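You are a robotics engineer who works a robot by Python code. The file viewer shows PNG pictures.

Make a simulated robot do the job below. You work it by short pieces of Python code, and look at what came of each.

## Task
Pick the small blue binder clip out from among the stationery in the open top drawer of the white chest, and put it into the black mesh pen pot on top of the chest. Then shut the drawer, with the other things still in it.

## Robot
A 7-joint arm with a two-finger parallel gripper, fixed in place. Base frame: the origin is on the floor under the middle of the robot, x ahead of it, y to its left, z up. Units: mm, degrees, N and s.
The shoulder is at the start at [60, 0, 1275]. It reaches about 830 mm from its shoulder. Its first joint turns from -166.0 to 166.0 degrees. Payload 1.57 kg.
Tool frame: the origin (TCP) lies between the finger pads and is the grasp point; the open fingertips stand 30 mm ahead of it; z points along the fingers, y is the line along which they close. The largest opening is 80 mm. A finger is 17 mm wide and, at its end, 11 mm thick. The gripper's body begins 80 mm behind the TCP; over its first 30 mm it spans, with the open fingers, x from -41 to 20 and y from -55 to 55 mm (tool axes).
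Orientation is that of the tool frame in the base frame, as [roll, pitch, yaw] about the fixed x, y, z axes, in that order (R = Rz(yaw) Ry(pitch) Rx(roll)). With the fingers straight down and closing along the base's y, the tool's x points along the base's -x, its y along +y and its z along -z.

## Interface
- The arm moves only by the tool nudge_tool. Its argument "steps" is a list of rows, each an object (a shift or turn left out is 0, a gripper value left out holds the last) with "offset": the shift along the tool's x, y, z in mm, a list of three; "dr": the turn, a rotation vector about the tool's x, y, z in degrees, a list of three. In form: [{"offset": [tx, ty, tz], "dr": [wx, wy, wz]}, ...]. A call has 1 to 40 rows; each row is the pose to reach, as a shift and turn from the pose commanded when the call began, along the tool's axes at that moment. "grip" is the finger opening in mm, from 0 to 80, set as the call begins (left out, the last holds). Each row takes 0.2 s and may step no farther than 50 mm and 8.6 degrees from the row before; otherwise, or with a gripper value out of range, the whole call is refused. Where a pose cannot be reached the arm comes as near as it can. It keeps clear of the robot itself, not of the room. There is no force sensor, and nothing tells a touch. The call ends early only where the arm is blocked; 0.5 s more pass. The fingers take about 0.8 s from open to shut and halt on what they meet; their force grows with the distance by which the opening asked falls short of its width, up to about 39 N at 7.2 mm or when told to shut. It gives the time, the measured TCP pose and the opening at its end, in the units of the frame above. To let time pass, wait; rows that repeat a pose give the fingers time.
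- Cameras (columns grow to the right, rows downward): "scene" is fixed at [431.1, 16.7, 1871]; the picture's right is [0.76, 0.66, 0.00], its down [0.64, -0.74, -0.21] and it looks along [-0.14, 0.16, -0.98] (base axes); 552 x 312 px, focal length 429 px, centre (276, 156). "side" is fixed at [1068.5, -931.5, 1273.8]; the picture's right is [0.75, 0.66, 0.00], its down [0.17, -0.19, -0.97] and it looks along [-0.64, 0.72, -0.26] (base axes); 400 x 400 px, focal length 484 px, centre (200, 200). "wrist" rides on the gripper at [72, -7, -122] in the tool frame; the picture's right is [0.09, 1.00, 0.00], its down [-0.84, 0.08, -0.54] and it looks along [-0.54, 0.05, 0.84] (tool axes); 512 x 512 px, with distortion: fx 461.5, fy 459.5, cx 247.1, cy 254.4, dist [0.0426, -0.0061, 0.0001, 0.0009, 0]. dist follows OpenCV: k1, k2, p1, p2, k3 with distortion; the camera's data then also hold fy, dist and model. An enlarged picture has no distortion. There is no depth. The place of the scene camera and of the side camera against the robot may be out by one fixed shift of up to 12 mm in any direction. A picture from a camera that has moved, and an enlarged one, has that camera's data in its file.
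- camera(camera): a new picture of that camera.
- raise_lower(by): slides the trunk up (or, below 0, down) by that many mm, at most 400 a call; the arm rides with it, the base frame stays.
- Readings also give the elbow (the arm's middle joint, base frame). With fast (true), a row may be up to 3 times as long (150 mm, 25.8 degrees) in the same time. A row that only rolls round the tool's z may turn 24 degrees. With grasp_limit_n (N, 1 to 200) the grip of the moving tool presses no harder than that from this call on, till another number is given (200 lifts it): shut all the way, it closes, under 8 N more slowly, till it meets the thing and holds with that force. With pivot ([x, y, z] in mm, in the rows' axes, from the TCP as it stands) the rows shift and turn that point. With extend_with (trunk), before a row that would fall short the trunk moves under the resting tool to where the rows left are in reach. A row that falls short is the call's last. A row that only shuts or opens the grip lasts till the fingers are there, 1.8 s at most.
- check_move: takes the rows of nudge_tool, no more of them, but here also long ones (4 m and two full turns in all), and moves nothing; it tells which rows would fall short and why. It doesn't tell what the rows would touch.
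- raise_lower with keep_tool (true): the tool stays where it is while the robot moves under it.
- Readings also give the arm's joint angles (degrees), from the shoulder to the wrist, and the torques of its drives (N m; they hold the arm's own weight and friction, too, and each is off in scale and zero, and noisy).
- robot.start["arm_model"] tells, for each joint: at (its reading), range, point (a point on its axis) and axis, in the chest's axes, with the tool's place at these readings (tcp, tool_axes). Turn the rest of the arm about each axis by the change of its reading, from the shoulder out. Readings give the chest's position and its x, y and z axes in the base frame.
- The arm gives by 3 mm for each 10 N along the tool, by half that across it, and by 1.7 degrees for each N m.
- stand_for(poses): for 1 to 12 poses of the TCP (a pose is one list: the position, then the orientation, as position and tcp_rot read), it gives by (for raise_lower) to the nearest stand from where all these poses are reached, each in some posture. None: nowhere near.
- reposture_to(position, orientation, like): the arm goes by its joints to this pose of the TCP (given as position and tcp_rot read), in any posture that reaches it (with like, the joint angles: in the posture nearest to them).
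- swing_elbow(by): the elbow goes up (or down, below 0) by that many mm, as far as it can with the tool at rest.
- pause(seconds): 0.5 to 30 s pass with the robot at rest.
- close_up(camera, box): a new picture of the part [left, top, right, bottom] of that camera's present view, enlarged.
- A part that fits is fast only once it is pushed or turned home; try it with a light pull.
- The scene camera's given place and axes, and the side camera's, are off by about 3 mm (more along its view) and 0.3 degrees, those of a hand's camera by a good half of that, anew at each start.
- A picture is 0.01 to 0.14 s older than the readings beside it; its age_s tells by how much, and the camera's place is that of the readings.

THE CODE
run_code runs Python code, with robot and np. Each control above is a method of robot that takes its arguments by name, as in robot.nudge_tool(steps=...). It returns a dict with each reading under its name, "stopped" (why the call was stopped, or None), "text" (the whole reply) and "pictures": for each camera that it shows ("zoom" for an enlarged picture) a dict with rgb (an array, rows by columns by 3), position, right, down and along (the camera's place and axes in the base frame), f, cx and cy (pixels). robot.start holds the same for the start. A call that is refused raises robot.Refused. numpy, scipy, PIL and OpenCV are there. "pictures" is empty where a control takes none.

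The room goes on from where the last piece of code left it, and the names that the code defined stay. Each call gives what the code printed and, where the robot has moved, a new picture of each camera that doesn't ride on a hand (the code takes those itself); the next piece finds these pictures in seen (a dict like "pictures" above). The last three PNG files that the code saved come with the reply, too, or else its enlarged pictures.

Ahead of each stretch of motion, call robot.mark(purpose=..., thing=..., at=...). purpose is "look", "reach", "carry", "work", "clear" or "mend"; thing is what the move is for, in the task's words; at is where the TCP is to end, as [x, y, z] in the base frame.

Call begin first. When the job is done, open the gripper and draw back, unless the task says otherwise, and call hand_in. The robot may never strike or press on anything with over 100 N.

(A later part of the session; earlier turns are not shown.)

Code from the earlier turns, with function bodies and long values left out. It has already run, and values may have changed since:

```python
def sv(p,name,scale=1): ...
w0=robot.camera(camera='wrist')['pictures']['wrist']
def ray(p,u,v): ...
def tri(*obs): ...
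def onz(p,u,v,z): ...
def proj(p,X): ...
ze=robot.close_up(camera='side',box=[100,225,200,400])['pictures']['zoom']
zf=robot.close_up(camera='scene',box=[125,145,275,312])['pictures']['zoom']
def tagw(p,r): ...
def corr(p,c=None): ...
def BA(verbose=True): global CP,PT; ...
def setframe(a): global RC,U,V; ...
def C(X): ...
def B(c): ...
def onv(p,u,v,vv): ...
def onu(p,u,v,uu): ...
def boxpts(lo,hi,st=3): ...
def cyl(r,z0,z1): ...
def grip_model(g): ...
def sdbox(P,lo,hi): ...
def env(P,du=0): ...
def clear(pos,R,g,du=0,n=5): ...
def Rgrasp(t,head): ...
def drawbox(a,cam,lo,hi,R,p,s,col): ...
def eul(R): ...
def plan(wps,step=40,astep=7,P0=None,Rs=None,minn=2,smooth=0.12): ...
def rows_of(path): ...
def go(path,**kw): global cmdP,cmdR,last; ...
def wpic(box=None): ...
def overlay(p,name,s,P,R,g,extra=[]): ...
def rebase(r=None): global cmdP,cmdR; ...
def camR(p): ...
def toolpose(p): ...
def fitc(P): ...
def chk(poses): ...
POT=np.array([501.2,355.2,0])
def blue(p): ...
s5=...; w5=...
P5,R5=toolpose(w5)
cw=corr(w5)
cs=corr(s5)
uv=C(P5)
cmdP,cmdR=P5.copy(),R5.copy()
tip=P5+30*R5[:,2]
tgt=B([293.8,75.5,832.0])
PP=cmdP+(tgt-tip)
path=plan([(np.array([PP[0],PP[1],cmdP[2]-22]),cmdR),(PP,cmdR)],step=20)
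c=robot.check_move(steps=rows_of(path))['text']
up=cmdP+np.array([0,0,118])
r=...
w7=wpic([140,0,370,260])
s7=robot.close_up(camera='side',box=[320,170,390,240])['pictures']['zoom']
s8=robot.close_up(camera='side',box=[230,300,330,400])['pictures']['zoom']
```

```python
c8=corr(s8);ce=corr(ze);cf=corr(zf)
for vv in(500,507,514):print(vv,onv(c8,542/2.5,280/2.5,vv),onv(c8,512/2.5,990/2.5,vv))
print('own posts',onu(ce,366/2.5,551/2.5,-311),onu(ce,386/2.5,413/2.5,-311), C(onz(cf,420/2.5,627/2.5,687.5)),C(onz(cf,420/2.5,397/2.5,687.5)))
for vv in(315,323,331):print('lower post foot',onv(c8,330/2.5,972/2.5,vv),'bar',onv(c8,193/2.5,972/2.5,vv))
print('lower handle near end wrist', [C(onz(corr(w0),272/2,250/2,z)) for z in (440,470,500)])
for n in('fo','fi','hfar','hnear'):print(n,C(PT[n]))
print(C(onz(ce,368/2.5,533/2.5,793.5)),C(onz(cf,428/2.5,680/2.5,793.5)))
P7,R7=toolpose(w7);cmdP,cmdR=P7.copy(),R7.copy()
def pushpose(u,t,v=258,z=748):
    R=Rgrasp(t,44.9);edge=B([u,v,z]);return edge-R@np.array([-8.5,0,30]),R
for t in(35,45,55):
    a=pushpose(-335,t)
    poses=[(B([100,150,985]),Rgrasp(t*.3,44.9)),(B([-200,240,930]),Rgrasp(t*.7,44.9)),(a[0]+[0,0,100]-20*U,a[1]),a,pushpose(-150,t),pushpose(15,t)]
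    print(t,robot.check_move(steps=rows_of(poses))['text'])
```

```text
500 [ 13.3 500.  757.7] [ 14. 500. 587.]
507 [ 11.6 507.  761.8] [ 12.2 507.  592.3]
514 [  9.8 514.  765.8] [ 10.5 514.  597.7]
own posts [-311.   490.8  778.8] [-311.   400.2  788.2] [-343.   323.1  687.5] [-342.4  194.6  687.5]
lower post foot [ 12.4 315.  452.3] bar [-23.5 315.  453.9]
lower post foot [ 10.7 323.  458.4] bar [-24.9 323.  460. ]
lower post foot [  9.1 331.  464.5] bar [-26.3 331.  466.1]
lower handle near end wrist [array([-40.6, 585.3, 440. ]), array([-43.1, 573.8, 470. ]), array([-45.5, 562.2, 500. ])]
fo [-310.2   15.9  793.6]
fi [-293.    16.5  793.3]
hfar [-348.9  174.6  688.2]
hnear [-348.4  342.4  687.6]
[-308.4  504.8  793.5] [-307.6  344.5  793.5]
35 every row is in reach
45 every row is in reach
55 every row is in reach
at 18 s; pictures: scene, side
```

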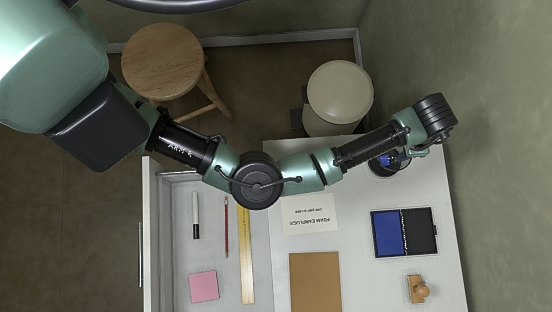

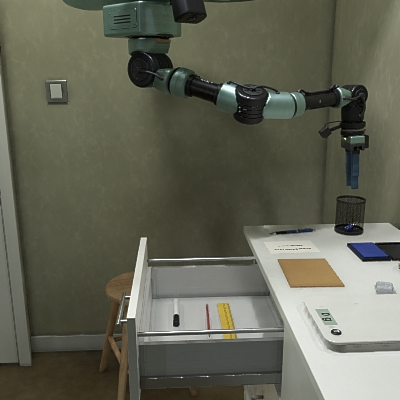

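```python
T=45
wps=[pushpose(170,10,v=125,z=958),pushpose(-130,31,v=245,z=895),pushpose(-345,T,z=842),pushpose(-352,T,z=765),pushpose(-319,T)]
path=plan(wps,step=42,smooth=0.05)
for p,R in path: print(C(p+30*R[:,2]),clear(p,R,30,n=1),round(float(np.linalg.norm(p-225*R[:,2]-[60,0,1275]))))
c=robot.check_move(steps=rows_of(path)+rows_of([pushpose(u,T) for u in(-200,-100,14)]))['text'];print(c)
ok=c.startswith('every row') and min(clear(p,R,30,n=1)[0][0] for p,R in path[:-3])>18
if ok:
    robot.mark(purpose='reach',thing='top drawer',at=path[-1][0].round(1).tolist())
    r=go(path)
    w9=wpic();sv(w9,'a.png',1.5);P9,R9=toolpose(w9);print('edge',C(P9+R9@[-8.5,0,30]))
    s9=robot.close_up(camera='side',box=[80,225,170,315])['pictures']['zoom'];s9['cam']='side';overlay(s9,'b.png',2,P9,R9,29.7)
```

```text
[286.3  79.8 951.8] [(131.1, 'f+', 'top')] 540
[257.5  90.2 952.9] [(132.0, 'f+', 'top')] 508
[219.5 104.  954.3] [(133.2, 'f+', 'top')] 466
[181.5 117.9 955. ] [(133.6, 'f+', 'top')] 425
[144.2 132.1 951.7] [(130.0, 'f+', 'top')] 386
[107.7 146.7 944.3] [(122.3, 'f+', 'top')] 349
[ 71.3 161.3 936.2] [(113.8, 'f+', 'top')] 317
[ 34.8 176.  928.1] [(105.3, 'f+', 'top')] 290
[ -1.6 190.6 920. ] [(97.3, 'f+', 'top')] 271
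[-38.1 205.3 912. ] [(99.2, 'f+', 'top')] 261
[-74.6 219.9 904.1] [(109.9, 'f+', 'top')] 260
[-111.2  234.1  896.1] [(130.4, 'f+', 'top')] 270
[-148.7  243.8  887.4] [(157.8, 'f+', 'top')] 285
[-187.1  248.   877.7] [(125.8, 'f+', 'front')] 304
[-225.8  250.4  867.8] [(90.8, 'f+', 'front')] 330
[-264.6  252.8  857.9] [(62.1, 'f+', 'front')] 360
[-303.5  255.1  848. ] [(48.3, 'f+', 'front')] 395
[-336.1  257.1  832.5] [(45.2, 'f+', 'front')] 431
[-353.1  257.9  803.2] [(39.1, 'f+', 'front')] 463
[-348.2  258.   768. ] [(31.2, 'f+', 'front')] 484
[-334.   258.   746.6] [(17.0, 'f+', 'front')] 491
[-325.  258.  742.] [(8.0, 'f+', 'front')] 490
every row is in reach
clock: 22.5
position: [168.1, -226.9, 763.7]
tcp_rot: [179.7, 44.8, -135.7]
finger_gap: 29.7
joint angles: [140.7, 60.3, -127.4, 83.9, 111.2, -59.9, -111.0]
joint torques: [0.09, 5.96, 4.38, 2.39, 0.37, -0.15, 0.05]
elbow: [-117.5, -177.5, 1111.4]
joints allow a turn about the tool's z of: [300.0, -60.0]
trunk travel left (down, up): [-650.0, 340.0]
chest position: [0.9, 1.1, 1275.3]
chest axes: [[1.0, 0.0, 0.0], [0.0, 1.0, 0.0], [0.0, 0.0, 1.0]]
stopped None err [-5.8  0.7  0.5] [ 0.01  0.29 -0.39]
edge [-319.5  252.7  748. ]
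at 22 s; pictures: scene, side, a.png, b.png
```

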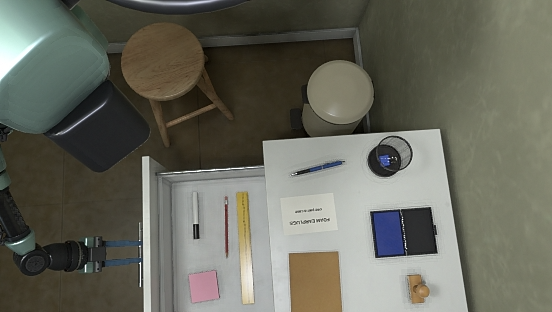

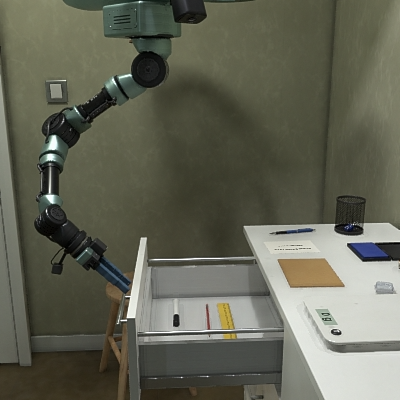

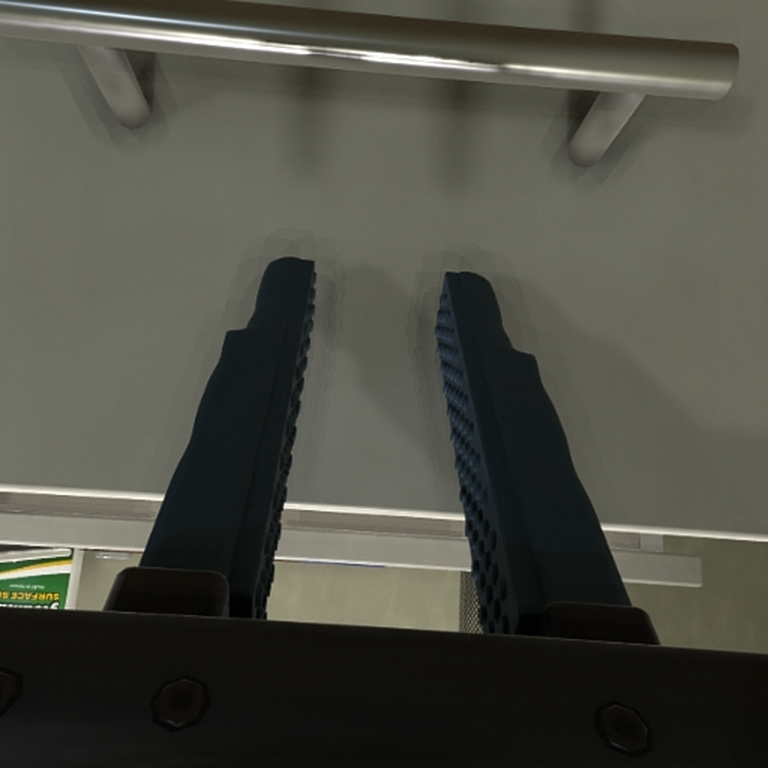

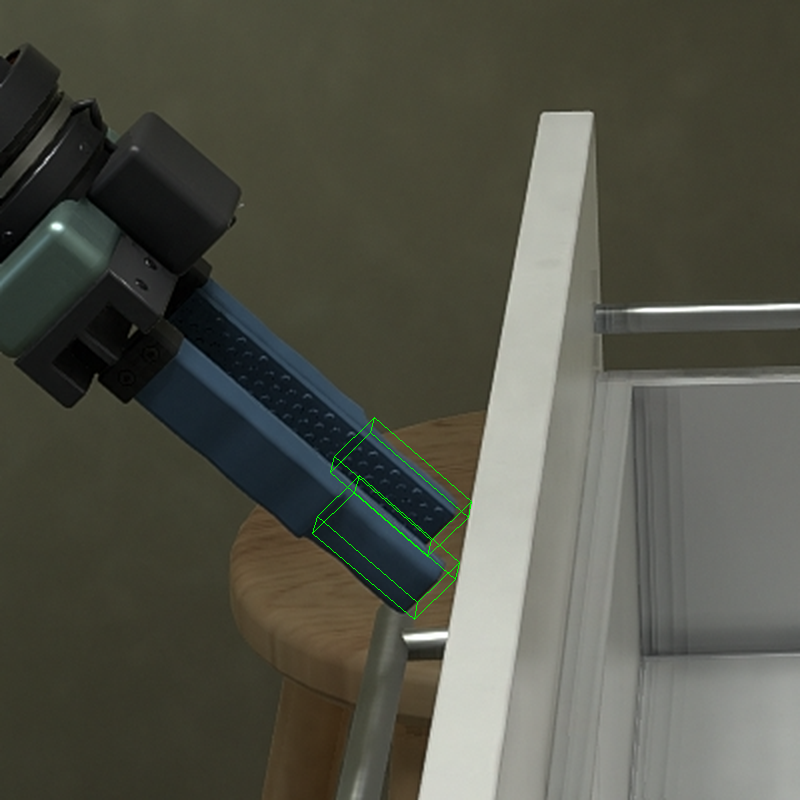

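```python
cmdP,cmdR=P9.copy(),R9.copy()
Pa=cmdP.copy();Lp=333.0;N=34
path=[(Pa+U*Lp*(1-np.cos(np.pi*i/N))/2,cmdR.copy()) for i in range(1,N+1)]
c=robot.check_move(steps=rows_of(path))['text'];print(c)
if c.startswith('every row'):
    robot.mark(purpose='work',thing='top drawer',at=path[-1][0].round(1).tolist())
    r=go(path)
    w10=wpic();sv(w10,'a.png',2);P10,R10=toolpose(w10);print('edge',C(P10+R10@[-8.5,0,30]))
    s10=robot.close_up(camera='side',box=[200,210,330,400])['pictures']['zoom'];s10['cam']='side';sv(s10,'b.png',2.5)
    t10=robot.close_up(camera='scene',box=[200,130,330,312])['pictures']['zoom'];t10['cam']='scene';sv(t10,'c.png',2.5)
```

```text
every row is in reach
clock: 29.4
position: [403.8, 7.5, 763.4]
tcp_rot: [179.8, 44.7, -135.7]
finger_gap: 29.7
joint angles: [110.3, 40.1, -130.1, 99.6, 63.0, -36.6, -46.2]
joint torques: [0.04, 2.3, 3.68, 4.54, 0.17, 0.34, 0.04]
elbow: [21.2, -176.6, 1032.5]
joints allow a turn about the tool's z of: [240.0, -270.0]
trunk travel left (down, up): [-650.0, 340.0]
chest position: [0.9, 1.1, 1275.2]
chest axes: [[1.0, 0.0, 0.0], [0.0, 1.0, 0.0], [0.0, 0.0, 1.0]]
stopped None err [-1.7 -3.4  0.1] [-0.05  0.15 -0.02]
edge [ 11.4 253.  747.3]
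at 30 s; pictures: scene, side, a.png, b.png, c.png
```

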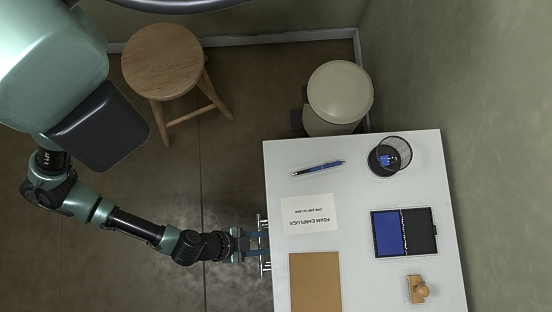

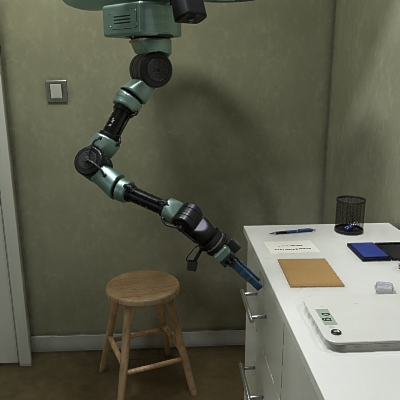

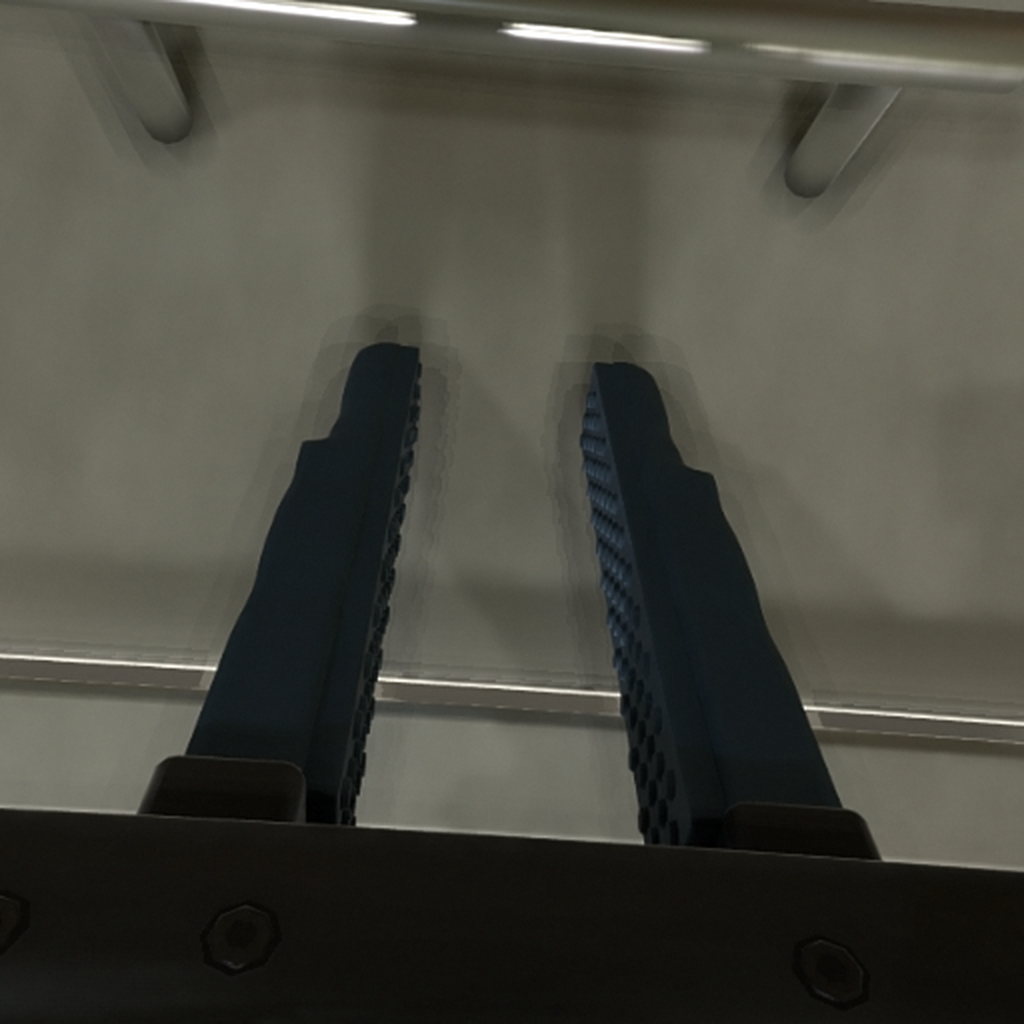

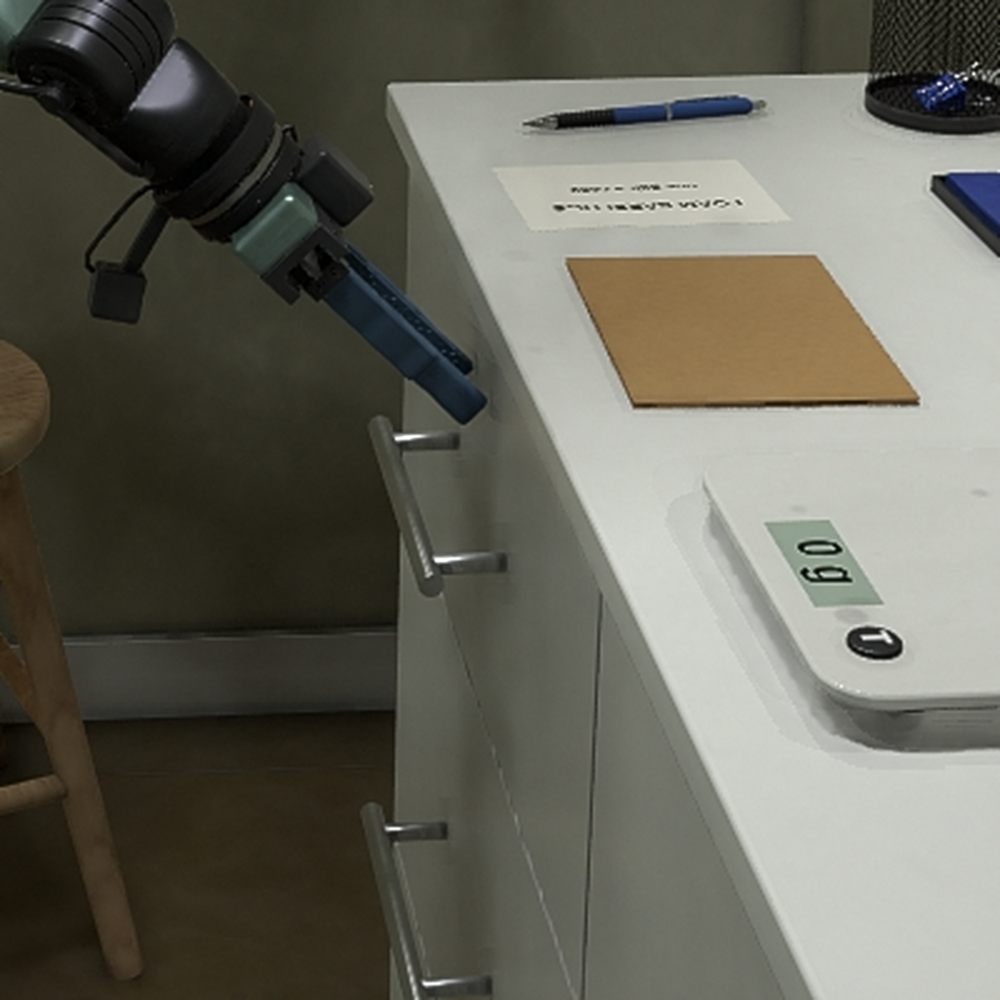

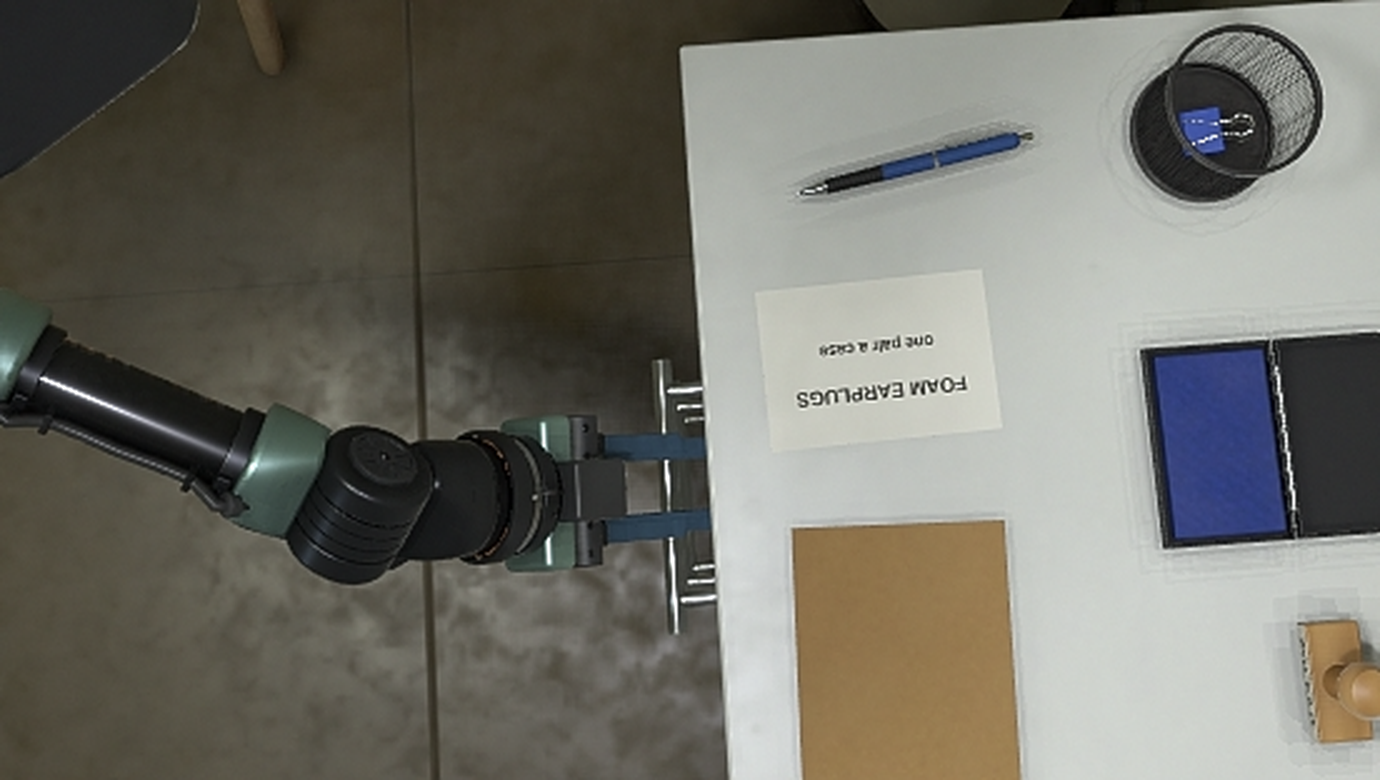

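```python
def zoom(cam,box):
    z=robot.close_up(camera=cam,box=box)['pictures']['zoom'];z['cam']=cam;return z
sA=zoom('side',[230,280,300,350]);sB=zoom('side',[230,335,295,400]);tA=zoom('scene',[240,205,290,285])
sv(sA,'a.png',2.5);sv(sB,'b.png',2.5);sv(tA,'c.png',2.5)
```

```text
at 30 s; pictures: a.png, b.png, c.png
```

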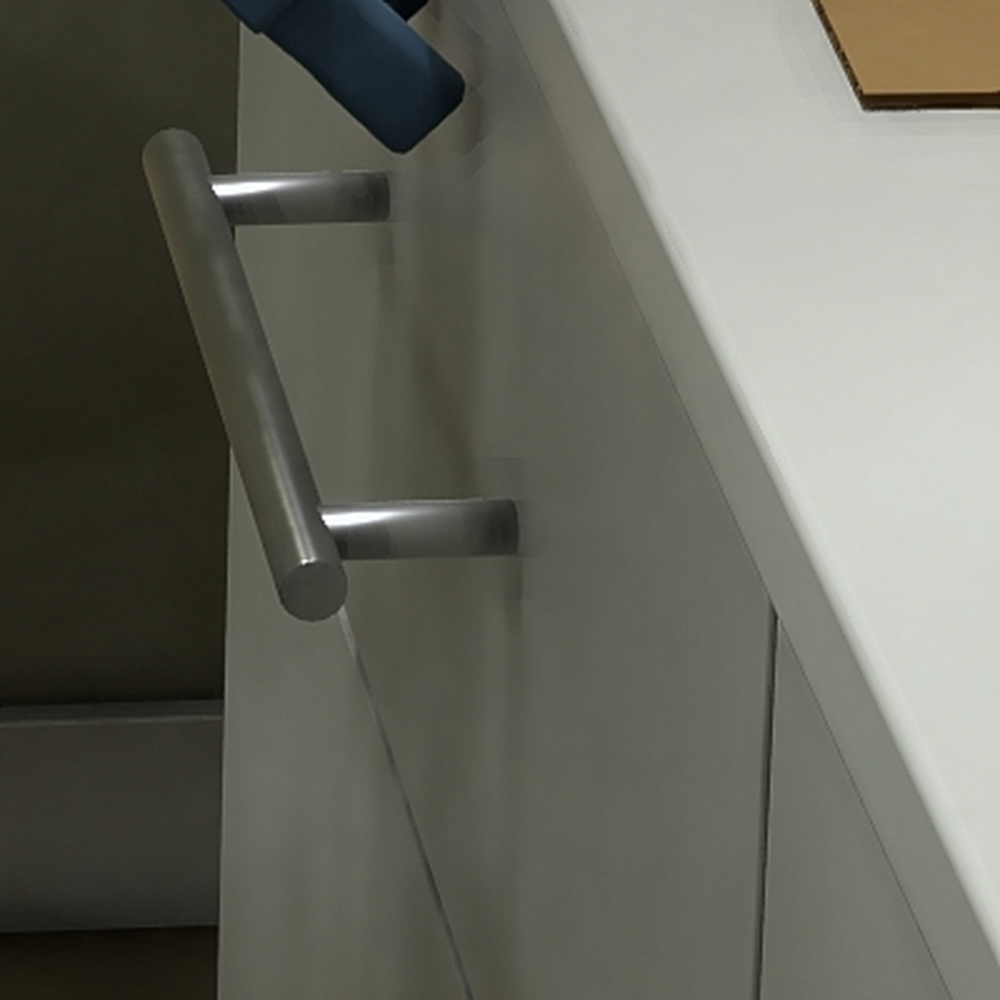

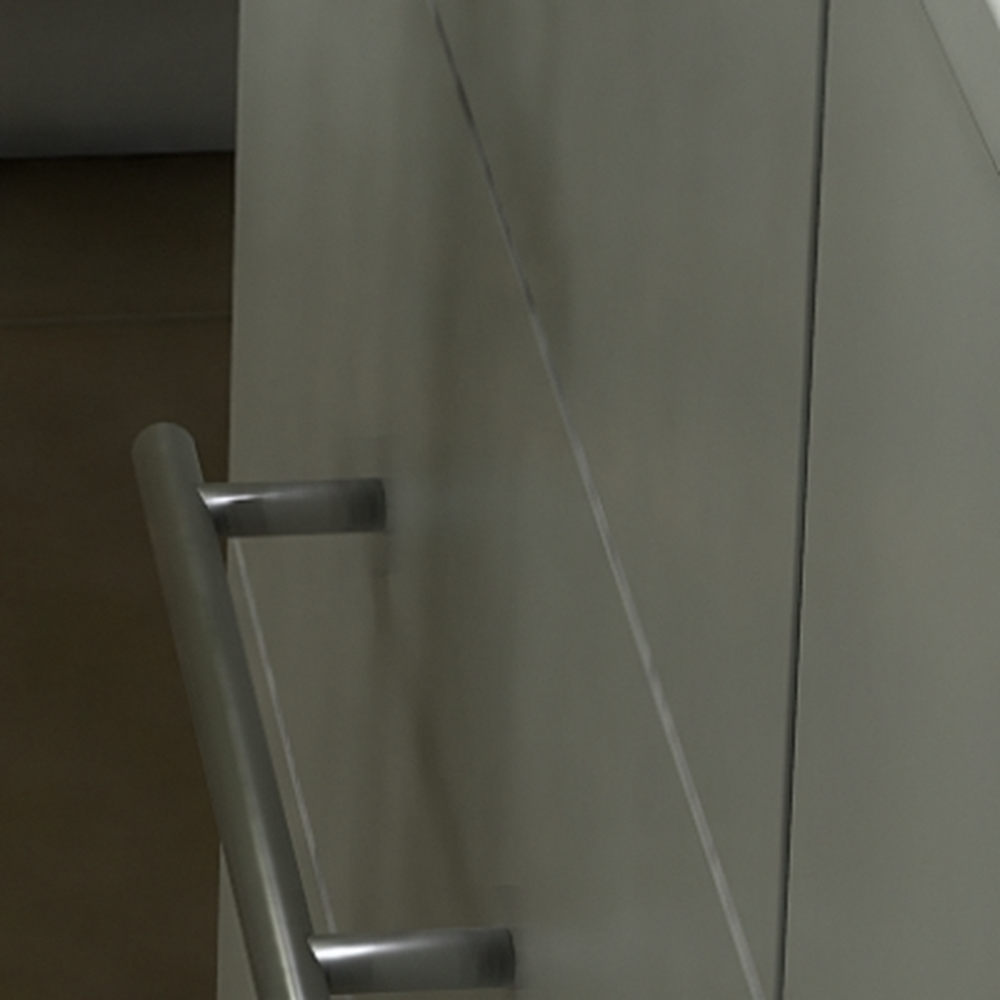

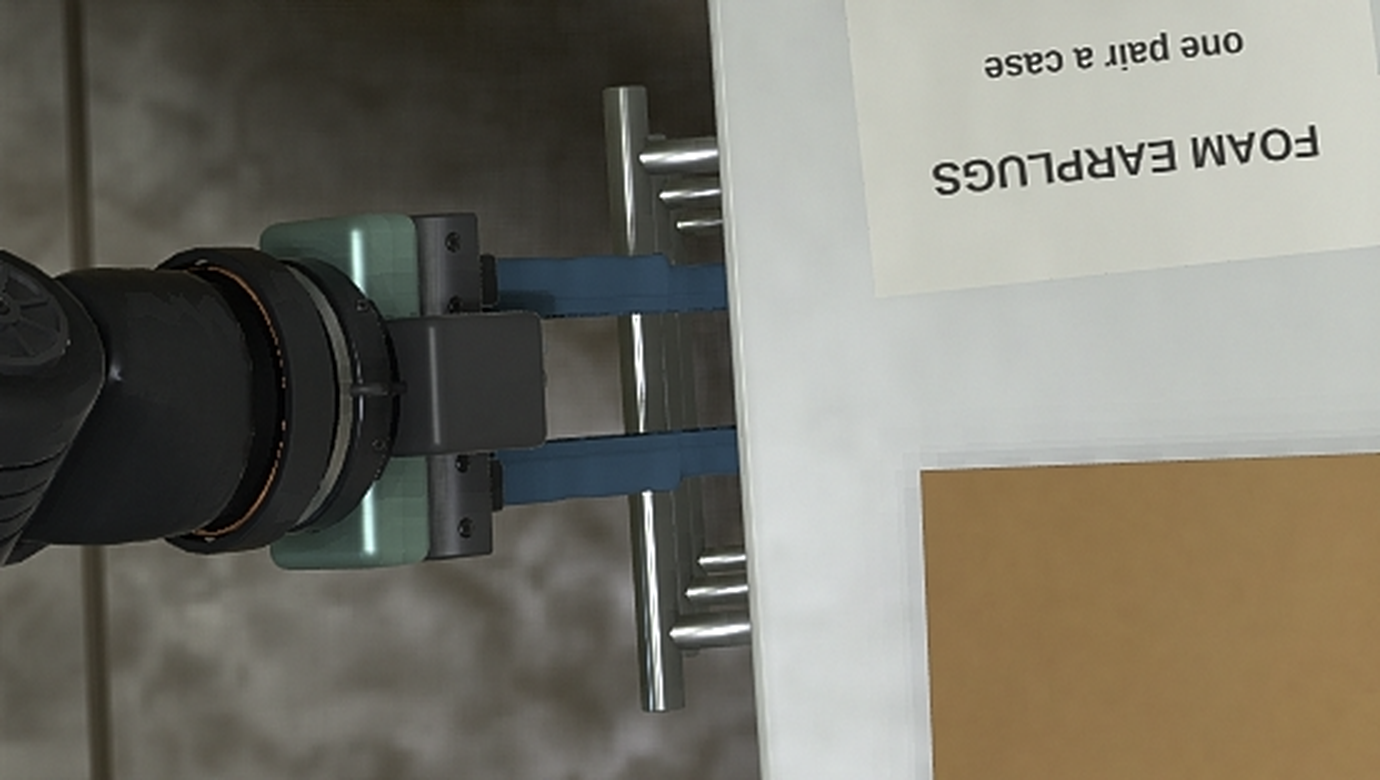

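```python
print('top post',onv(corr(sA),516/2.5,527/2.5,323),onv(corr(sA),388/2.5,196/2.5,195),'lower post',onv(corr(sB),513/2.5,957/2.5,323),onv(corr(sB),384/2.5,505/2.5,195))
end=cmdP-130*U+np.array([0,0,110])
robot.mark(purpose='clear',thing='top drawer',at=end.round(1).tolist())
r=go(plan([(end,cmdR)],step=36),grip=80)
sA2=zoom('side',[230,280,300,350]);sP=zoom('side',[320,185,380,245]);tP=zoom('scene',[255,120,475,312])
print('diff in handle area',np.abs(sA2['rgb'][120:].astype(float)-sA['rgb'][120:]).mean())
sv(sA2,'a.png',2.5);sv(sP,'b.png',2);sv(tP,'c.png',2.5)
```

```text
top post [ 11.4 323.  687.6] [ 11.2 195.  688. ] lower post [ 11.6 323.  458.3] [ 11.2 195.  458.7]
clock: 31.4
position: [313.9, -84.4, 873.8]
tcp_rot: [179.8, 44.7, -135.3]
finger_gap: 79.9
joint angles: [127.9, 65.0, -129.2, 122.6, 83.5, -42.6, -55.5]
joint torques: [0.32, 4.56, 4.69, 4.01, 0.36, 0.24, -0.06]
elbow: [-81.9, -223.0, 1130.5]
joints allow a turn about the tool's z of: [240.0, -110.0]
trunk travel left (down, up): [-650.0, 340.0]
chest position: [-0.5, -0.0, 1273.9]
chest axes: [[1.0, 0.0, 0.0], [0.0, 1.0, 0.0], [0.0, 0.0, 1.0]]
stopped None err [ 0.4 -3.6  0.5] [-0.05  0.15  0.38]
diff in handle area 2.114392857142857
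at 31 s; pictures: scene, side, a.png, b.png, c.png
```

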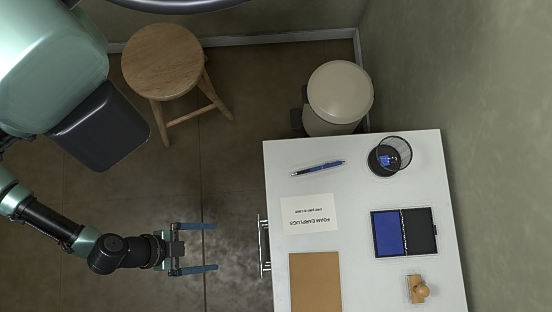

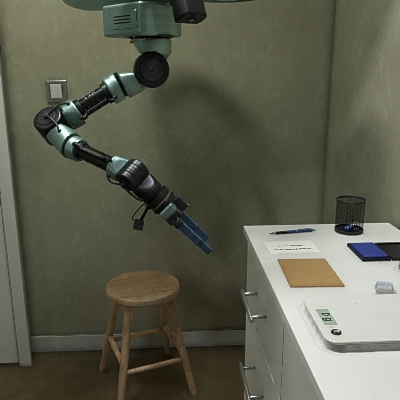

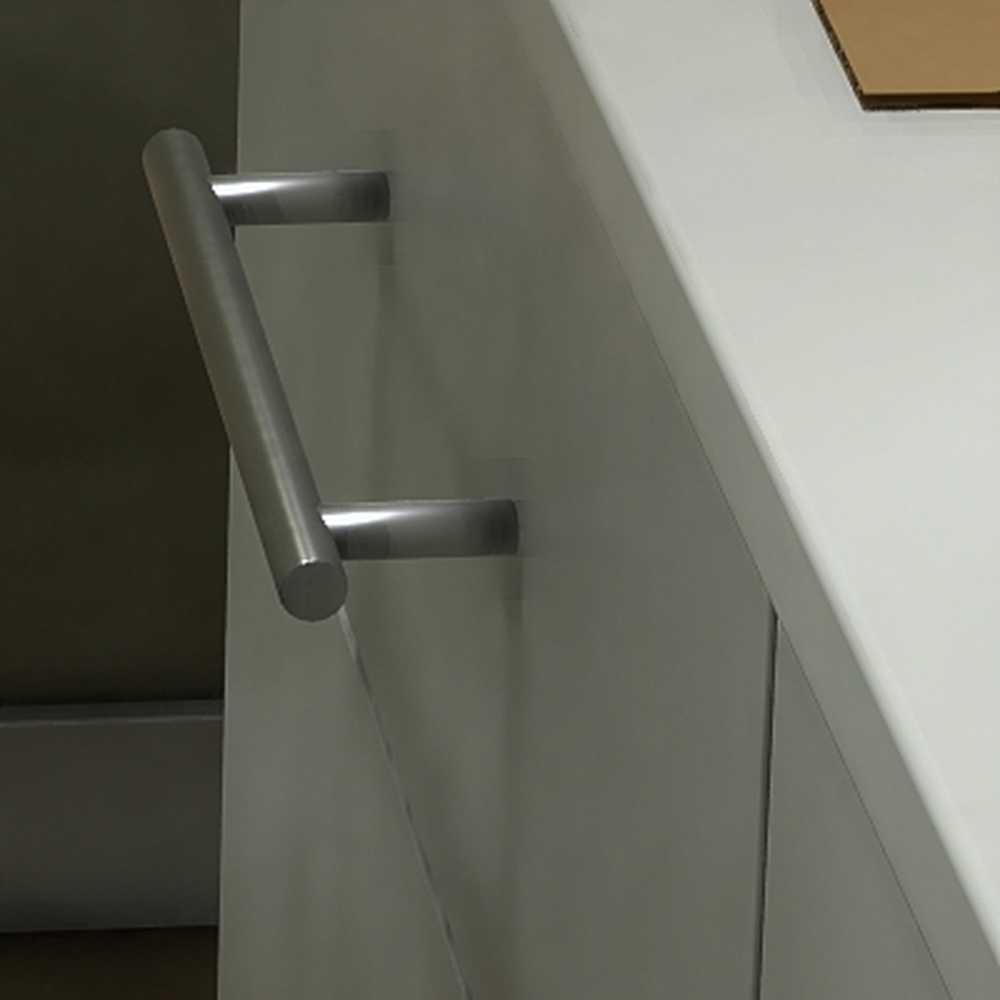

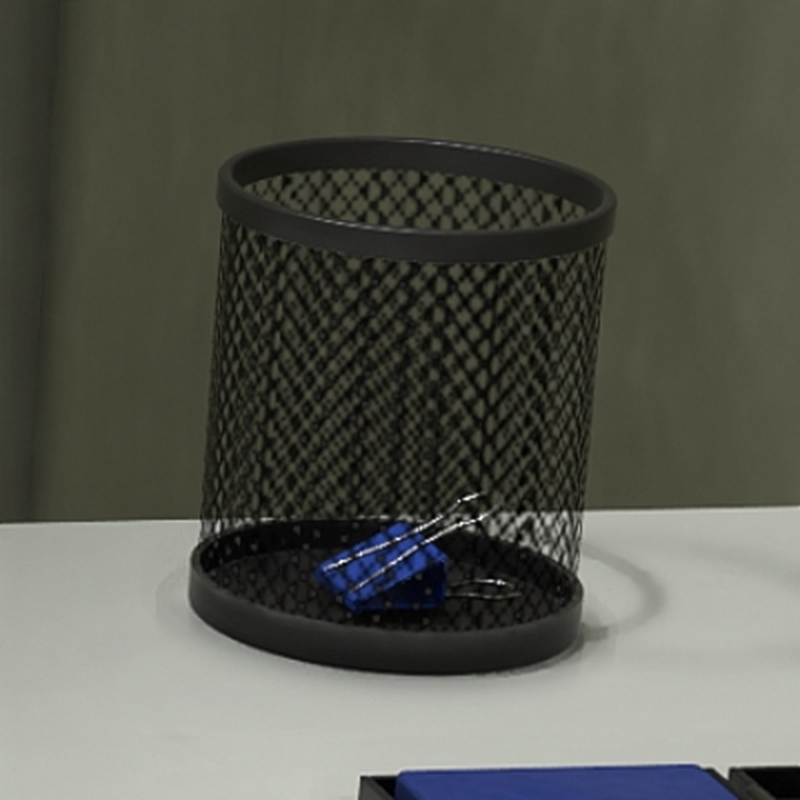

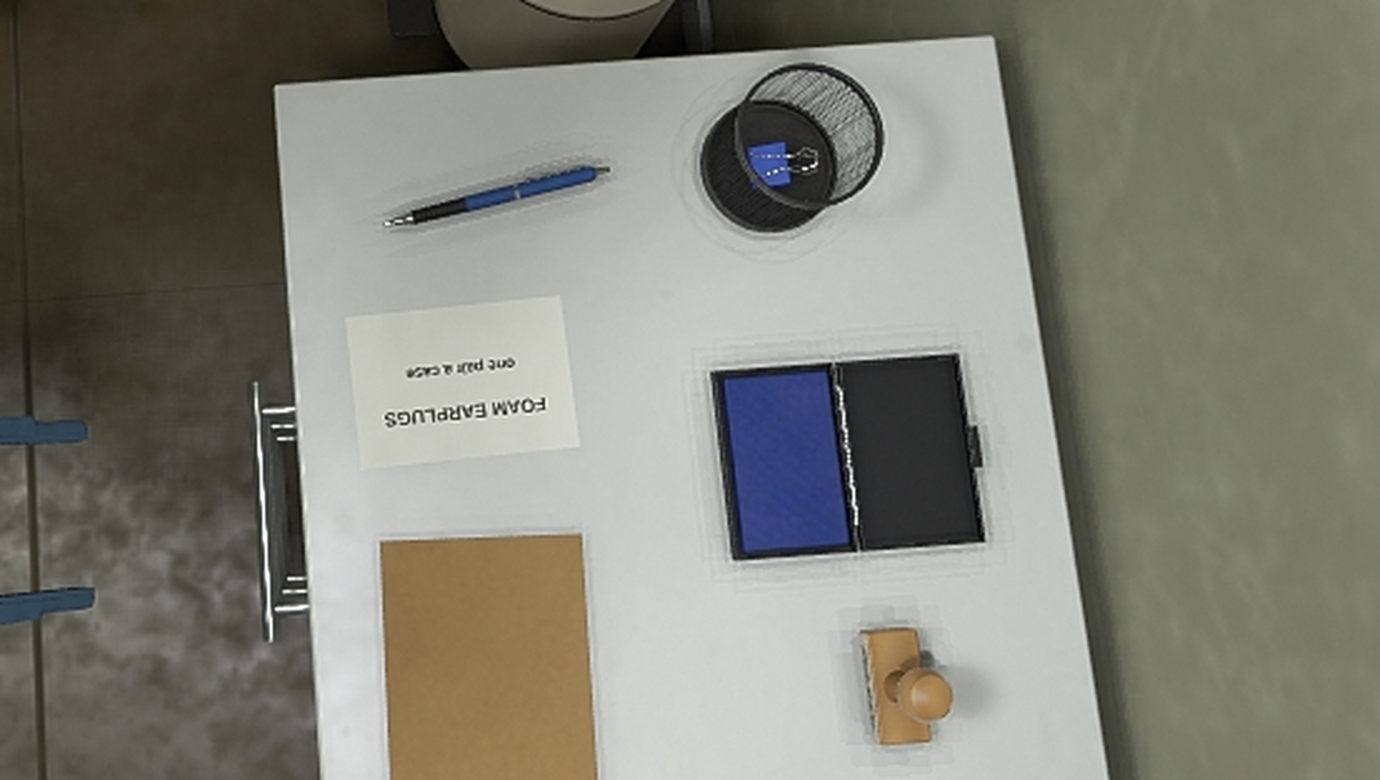

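Request:
hand_in()

```text
Handed in.
```

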